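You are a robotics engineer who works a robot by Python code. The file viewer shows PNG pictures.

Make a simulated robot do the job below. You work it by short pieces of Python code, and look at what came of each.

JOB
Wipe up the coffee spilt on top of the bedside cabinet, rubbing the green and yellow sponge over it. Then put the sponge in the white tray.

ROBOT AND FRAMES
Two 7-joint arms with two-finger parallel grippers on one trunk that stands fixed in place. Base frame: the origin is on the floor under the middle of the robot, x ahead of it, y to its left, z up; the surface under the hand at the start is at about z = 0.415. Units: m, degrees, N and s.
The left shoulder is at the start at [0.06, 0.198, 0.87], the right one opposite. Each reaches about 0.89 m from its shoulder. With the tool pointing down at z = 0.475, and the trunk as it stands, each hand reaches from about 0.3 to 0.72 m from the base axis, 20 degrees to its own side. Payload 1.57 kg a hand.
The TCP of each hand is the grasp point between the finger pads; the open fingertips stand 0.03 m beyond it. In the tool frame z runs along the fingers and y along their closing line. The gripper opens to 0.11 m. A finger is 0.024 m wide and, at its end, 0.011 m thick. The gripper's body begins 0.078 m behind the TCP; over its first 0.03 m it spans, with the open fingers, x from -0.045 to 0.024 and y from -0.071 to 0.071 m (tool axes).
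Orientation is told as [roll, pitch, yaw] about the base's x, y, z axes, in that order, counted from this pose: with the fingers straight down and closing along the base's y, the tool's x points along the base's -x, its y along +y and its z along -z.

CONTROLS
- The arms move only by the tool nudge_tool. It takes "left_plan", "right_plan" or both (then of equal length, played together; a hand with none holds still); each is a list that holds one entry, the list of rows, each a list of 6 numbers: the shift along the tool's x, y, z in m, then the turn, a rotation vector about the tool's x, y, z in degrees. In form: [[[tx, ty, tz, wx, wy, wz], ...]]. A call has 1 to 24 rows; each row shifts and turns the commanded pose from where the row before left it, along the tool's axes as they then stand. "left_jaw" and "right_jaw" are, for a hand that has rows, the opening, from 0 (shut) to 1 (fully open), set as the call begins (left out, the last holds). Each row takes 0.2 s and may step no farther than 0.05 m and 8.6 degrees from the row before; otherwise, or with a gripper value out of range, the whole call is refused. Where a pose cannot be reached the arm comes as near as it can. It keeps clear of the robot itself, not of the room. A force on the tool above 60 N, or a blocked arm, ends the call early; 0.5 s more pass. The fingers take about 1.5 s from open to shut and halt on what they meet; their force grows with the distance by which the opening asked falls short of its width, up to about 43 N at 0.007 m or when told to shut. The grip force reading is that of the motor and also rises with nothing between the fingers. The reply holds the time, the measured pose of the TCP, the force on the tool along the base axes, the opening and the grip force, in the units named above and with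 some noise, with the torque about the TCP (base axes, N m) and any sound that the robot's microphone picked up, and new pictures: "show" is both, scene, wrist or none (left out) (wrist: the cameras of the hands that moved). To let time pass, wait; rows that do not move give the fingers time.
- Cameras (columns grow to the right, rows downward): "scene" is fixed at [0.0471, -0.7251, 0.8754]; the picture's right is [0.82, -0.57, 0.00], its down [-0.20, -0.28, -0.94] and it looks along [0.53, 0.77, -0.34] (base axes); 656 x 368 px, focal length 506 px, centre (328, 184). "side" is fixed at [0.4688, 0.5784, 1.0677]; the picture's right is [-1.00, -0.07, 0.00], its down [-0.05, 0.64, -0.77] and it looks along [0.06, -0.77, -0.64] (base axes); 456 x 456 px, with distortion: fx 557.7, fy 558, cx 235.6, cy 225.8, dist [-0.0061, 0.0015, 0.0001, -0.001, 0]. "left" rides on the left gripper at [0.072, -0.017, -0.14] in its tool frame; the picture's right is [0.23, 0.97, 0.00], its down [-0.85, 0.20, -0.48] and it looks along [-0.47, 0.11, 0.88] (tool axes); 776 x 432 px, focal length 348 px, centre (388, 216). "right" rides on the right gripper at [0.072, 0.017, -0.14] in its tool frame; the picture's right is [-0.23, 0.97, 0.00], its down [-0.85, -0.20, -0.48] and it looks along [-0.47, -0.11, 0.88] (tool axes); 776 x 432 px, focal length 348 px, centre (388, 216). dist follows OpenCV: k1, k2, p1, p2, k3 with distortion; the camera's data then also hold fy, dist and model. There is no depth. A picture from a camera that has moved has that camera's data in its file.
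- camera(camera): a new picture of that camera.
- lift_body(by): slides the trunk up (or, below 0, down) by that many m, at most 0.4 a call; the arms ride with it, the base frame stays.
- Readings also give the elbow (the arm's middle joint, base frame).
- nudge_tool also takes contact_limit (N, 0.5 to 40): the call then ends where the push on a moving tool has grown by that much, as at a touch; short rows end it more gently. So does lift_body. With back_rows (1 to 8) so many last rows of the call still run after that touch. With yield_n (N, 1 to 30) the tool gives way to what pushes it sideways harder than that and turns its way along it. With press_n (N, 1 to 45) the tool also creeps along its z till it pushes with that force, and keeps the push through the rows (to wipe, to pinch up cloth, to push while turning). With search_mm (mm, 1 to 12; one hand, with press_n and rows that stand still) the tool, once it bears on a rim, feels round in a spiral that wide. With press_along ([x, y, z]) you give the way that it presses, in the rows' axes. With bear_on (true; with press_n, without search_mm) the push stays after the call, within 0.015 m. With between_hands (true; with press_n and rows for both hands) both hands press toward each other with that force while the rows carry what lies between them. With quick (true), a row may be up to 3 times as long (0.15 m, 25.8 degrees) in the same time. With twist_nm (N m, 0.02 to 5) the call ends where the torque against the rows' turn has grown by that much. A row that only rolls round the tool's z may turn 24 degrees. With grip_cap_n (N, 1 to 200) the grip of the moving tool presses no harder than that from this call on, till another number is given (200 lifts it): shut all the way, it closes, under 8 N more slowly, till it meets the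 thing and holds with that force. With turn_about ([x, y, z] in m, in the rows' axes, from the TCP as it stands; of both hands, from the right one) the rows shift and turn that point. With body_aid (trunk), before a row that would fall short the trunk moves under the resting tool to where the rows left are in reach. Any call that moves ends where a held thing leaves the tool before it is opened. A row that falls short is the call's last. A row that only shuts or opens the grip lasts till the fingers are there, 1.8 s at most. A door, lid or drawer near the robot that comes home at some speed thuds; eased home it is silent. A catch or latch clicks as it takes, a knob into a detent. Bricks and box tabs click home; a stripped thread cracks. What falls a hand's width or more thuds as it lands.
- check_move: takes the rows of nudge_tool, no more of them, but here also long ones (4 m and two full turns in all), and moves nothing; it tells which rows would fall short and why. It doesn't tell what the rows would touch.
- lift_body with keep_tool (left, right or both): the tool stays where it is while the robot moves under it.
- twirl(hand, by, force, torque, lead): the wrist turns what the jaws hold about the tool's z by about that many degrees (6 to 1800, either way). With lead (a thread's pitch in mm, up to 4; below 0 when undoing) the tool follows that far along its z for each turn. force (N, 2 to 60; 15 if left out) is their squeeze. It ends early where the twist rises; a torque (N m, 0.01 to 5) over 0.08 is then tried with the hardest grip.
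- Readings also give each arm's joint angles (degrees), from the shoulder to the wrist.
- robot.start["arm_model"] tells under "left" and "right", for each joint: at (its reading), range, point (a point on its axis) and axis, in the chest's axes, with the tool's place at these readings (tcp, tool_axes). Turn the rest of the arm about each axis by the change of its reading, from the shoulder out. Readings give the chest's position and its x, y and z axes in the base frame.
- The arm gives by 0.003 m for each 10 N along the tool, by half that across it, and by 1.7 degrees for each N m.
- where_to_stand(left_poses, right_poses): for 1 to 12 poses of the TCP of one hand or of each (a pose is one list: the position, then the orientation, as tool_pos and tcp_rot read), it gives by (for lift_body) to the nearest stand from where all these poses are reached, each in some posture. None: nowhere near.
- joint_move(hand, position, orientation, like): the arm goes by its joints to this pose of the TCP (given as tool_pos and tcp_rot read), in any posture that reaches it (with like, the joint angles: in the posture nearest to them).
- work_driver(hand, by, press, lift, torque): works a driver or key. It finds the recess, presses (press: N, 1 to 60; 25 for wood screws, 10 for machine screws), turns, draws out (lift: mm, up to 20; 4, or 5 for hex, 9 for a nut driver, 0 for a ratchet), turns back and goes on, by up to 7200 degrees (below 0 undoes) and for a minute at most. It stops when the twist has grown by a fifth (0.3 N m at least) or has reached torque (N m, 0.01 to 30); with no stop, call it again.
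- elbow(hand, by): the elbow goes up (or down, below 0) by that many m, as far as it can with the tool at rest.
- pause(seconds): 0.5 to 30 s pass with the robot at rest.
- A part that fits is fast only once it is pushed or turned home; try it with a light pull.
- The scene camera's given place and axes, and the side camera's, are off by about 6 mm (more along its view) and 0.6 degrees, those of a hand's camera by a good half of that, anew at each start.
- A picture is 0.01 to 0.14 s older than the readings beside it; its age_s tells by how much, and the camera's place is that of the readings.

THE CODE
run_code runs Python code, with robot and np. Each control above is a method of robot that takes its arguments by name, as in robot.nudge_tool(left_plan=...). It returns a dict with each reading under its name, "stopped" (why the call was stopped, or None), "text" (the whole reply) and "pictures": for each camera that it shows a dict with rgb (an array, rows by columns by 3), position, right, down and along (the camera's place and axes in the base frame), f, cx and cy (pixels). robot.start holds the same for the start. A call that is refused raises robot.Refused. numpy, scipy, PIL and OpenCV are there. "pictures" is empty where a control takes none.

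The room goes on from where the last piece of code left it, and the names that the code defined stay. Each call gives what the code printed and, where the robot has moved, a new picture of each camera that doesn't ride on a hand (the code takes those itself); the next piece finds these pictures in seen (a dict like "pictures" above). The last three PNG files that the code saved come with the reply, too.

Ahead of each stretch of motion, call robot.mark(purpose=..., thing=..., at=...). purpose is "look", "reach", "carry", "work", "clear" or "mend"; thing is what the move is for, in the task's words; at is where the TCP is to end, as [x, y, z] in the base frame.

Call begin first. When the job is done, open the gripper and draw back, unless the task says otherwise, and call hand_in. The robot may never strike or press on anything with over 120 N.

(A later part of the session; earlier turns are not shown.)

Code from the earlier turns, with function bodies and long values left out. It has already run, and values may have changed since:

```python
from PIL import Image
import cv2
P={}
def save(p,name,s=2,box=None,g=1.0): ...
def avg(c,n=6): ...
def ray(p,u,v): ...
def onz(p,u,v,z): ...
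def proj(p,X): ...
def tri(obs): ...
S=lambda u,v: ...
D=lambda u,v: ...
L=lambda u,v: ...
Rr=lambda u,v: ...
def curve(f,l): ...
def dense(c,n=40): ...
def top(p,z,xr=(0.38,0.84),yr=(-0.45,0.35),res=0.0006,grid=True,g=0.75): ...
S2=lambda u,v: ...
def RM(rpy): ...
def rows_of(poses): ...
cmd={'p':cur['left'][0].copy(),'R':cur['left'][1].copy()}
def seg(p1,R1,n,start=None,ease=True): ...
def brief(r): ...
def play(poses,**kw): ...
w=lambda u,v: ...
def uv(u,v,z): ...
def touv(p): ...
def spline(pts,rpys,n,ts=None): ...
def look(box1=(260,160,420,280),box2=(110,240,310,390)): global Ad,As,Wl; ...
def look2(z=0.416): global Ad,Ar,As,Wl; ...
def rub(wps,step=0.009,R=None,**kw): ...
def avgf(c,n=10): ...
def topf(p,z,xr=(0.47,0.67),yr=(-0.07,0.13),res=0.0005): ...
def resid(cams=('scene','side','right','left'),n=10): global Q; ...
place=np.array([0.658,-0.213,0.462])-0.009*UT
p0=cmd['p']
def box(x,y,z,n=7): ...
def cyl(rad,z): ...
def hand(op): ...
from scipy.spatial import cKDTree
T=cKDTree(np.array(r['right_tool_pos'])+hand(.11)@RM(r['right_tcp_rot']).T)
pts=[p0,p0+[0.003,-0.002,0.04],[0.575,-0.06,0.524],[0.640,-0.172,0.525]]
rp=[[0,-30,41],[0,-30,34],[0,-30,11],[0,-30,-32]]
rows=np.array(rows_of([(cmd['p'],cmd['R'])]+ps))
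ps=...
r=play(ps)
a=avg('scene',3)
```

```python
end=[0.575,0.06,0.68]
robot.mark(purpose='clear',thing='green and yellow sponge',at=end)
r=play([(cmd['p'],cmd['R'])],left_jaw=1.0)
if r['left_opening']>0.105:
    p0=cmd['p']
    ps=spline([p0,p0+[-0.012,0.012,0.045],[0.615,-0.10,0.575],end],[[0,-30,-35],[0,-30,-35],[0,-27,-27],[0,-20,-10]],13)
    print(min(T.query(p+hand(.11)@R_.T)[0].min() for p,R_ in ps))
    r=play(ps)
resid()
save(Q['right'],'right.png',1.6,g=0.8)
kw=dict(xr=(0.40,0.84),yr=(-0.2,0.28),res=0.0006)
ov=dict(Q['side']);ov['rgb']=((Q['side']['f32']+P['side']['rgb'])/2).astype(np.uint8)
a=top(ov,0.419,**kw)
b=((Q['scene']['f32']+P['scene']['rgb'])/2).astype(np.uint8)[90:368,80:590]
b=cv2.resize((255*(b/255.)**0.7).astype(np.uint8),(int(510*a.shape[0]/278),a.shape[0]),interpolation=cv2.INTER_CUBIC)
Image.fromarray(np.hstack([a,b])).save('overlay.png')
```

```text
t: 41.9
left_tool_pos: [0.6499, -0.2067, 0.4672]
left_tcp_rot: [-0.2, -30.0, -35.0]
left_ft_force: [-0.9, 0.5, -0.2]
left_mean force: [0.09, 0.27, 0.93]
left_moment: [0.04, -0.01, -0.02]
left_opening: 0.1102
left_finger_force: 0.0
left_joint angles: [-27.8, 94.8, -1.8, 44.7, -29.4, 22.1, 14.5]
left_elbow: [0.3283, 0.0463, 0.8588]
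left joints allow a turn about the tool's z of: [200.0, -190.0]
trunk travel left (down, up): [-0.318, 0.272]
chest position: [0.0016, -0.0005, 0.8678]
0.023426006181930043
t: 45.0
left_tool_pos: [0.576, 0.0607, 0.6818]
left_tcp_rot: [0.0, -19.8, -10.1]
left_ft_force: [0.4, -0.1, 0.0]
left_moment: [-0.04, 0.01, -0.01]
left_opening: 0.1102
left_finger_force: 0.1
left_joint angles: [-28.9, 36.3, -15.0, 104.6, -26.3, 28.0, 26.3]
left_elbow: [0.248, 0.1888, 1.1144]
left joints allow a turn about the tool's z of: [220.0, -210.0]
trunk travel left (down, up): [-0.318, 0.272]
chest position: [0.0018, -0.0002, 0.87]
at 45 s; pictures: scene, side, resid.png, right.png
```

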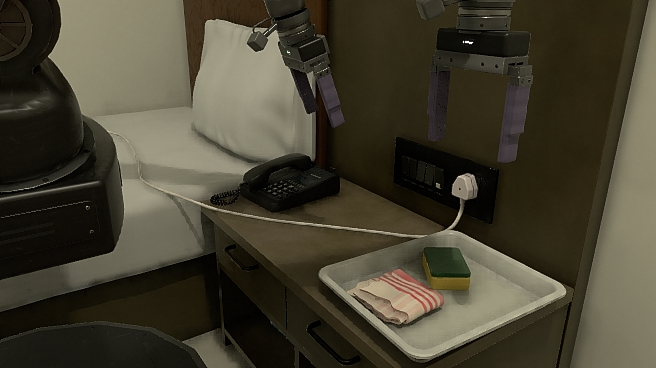

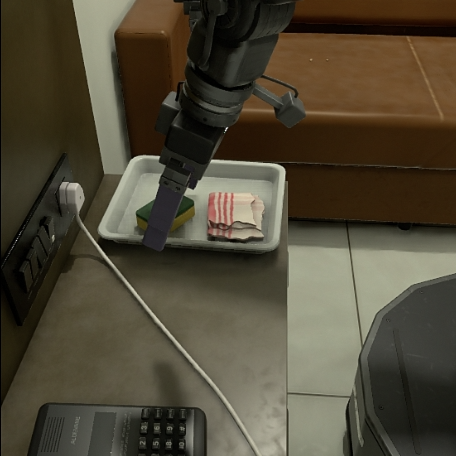

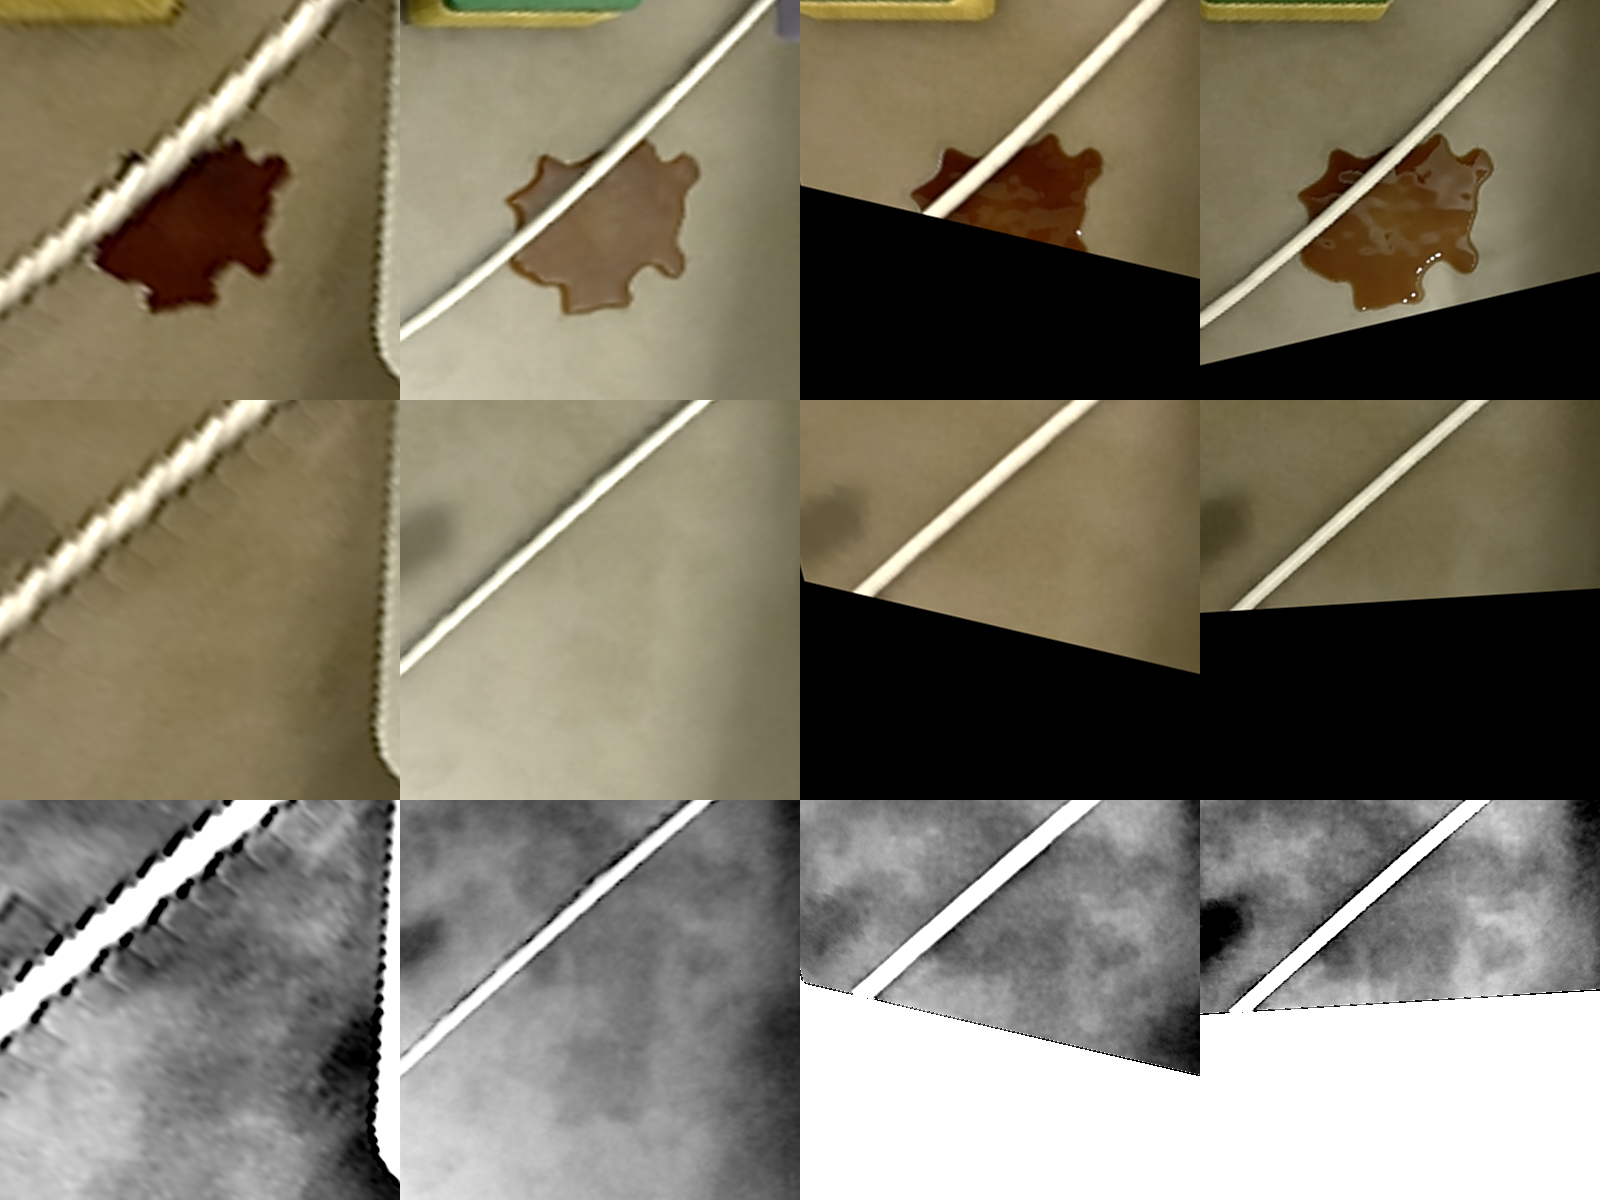

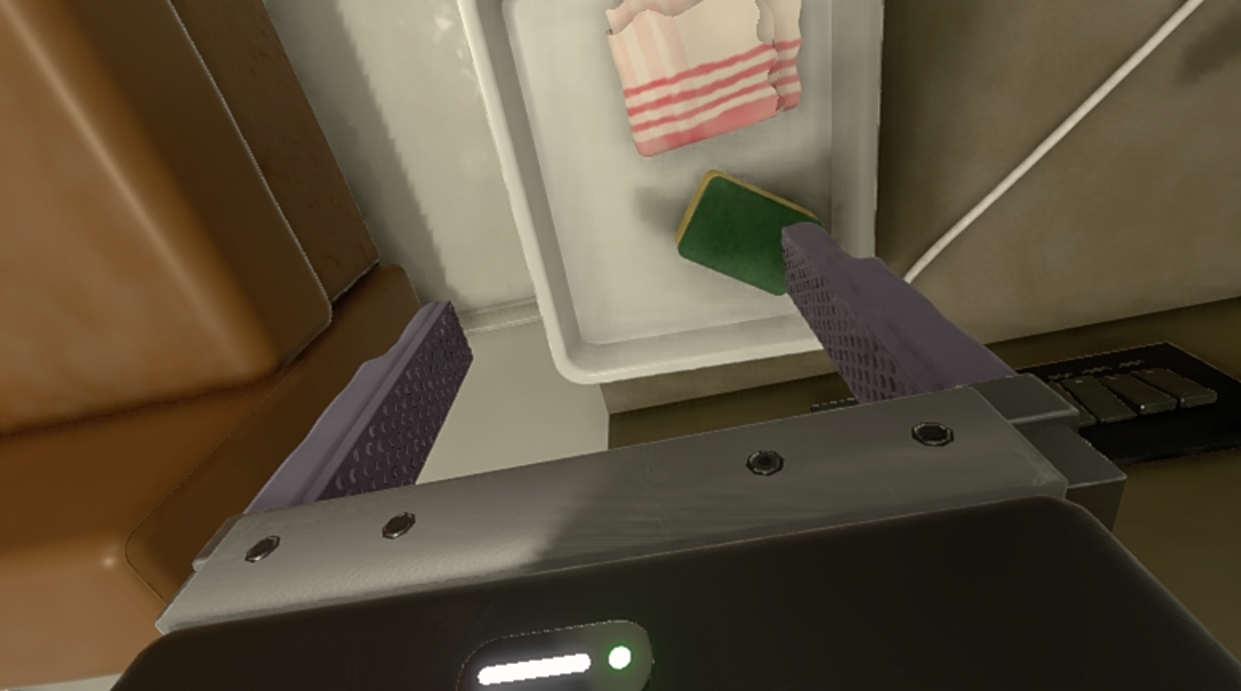

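```python
Image.fromarray(a).save('ov1.png');Image.fromarray(b).save('ov2.png')
def cab(p):
    im=top(p,0.419,xr=(0.44,0.72),yr=(-0.045,0.2),res=0.001,grid=False,g=1).astype(np.float32).mean(-1)
    im=im-cv2.GaussianBlur(im,(0,0),6)
    return np.c_[0.72-0.001*im.argmax(0),0.2-0.001*np.arange(im.shape[1])]
c0,c1=cab(P['side']),cab(Q['side'])
d=cKDTree(c0).query(c1)[0]; print(np.c_[c0,c1,d][::15])
```

```text
[[ 0.563   0.2     0.551   0.2     0.001 ]
 [ 0.567   0.185   0.494   0.185   0.0179]
 [ 0.481   0.17    0.505   0.17    0.021 ]
 [ 0.489   0.155   0.516   0.155   0.0233]
 [ 0.497   0.14    0.528   0.14    0.0256]
 [ 0.507   0.125   0.541   0.125   0.0278]
 [ 0.517   0.11    0.555   0.11    0.0291]
 [ 0.529   0.095   0.568   0.095   0.0297]
 [ 0.542   0.08    0.582   0.08    0.0304]
 [ 0.555   0.065   0.596   0.065   0.0304]
 [ 0.567   0.05    0.608   0.05    0.0297]
 [ 0.582   0.035   0.622   0.035   0.0291]
 [ 0.596   0.02    0.635   0.02    0.0276]
 [ 0.61    0.005   0.648   0.005   0.0262]
 [ 0.626  -0.01    0.66   -0.01    0.0234]
 [ 0.642  -0.025   0.673  -0.025   0.0214]
 [ 0.657  -0.04    0.686  -0.04    0.0243]]
at 45 s; pictures: ov1.png, ov2.png
```

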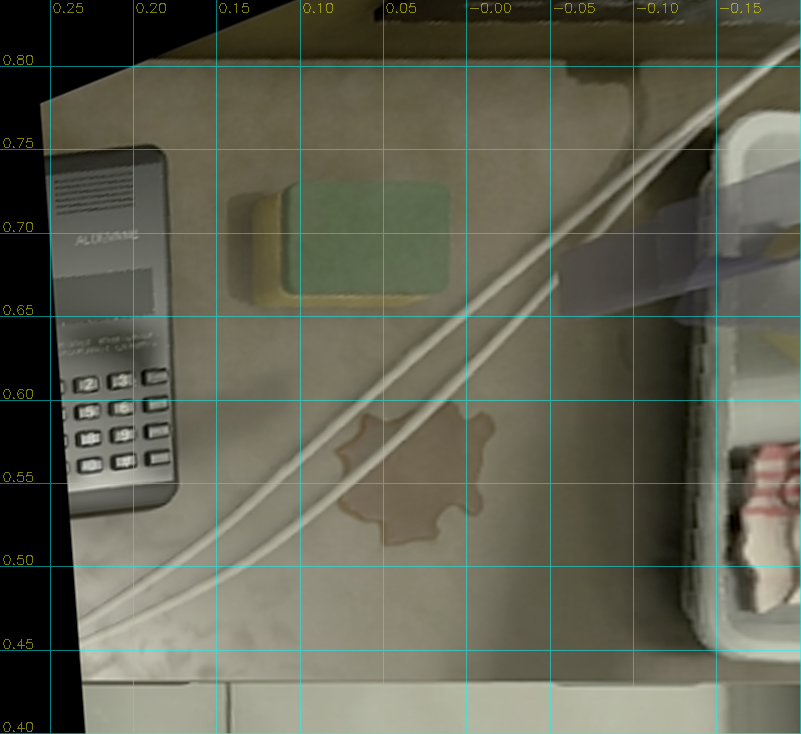

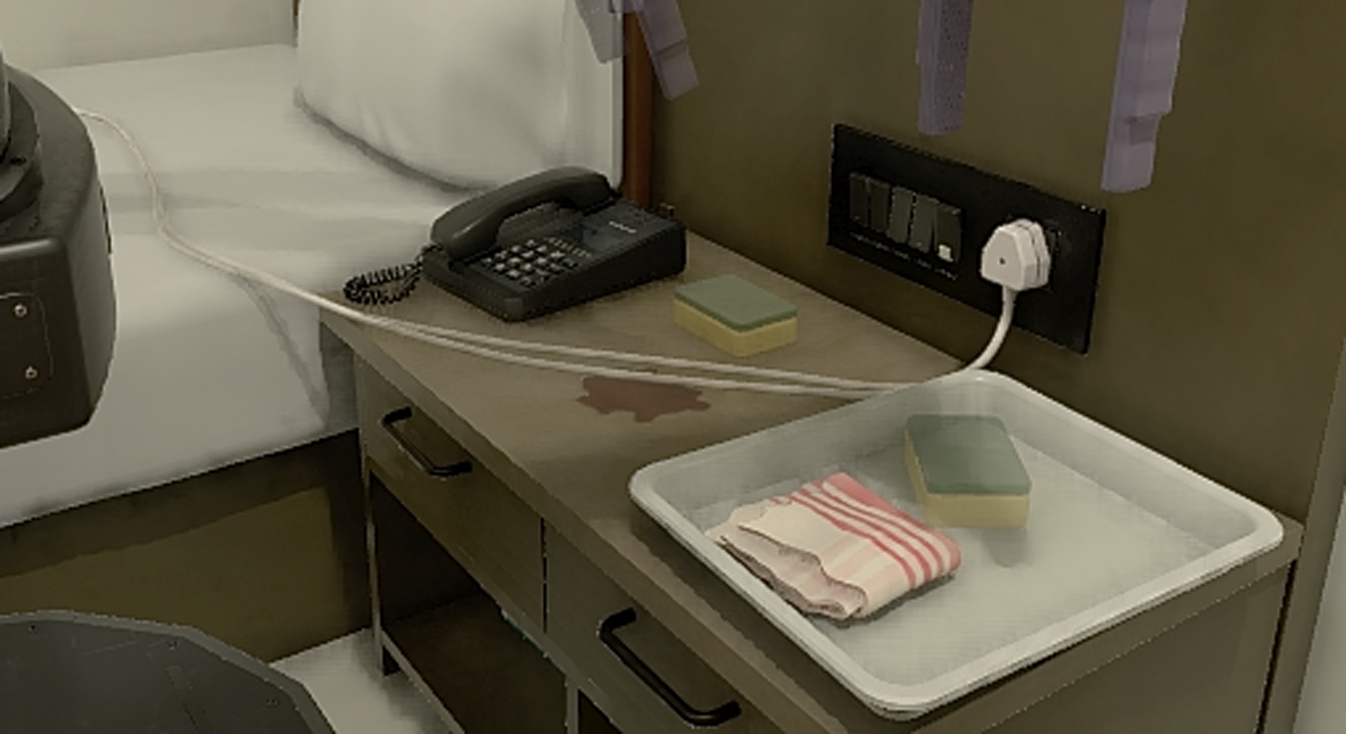

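Request:
hand_in()

```text
Handed in.
```

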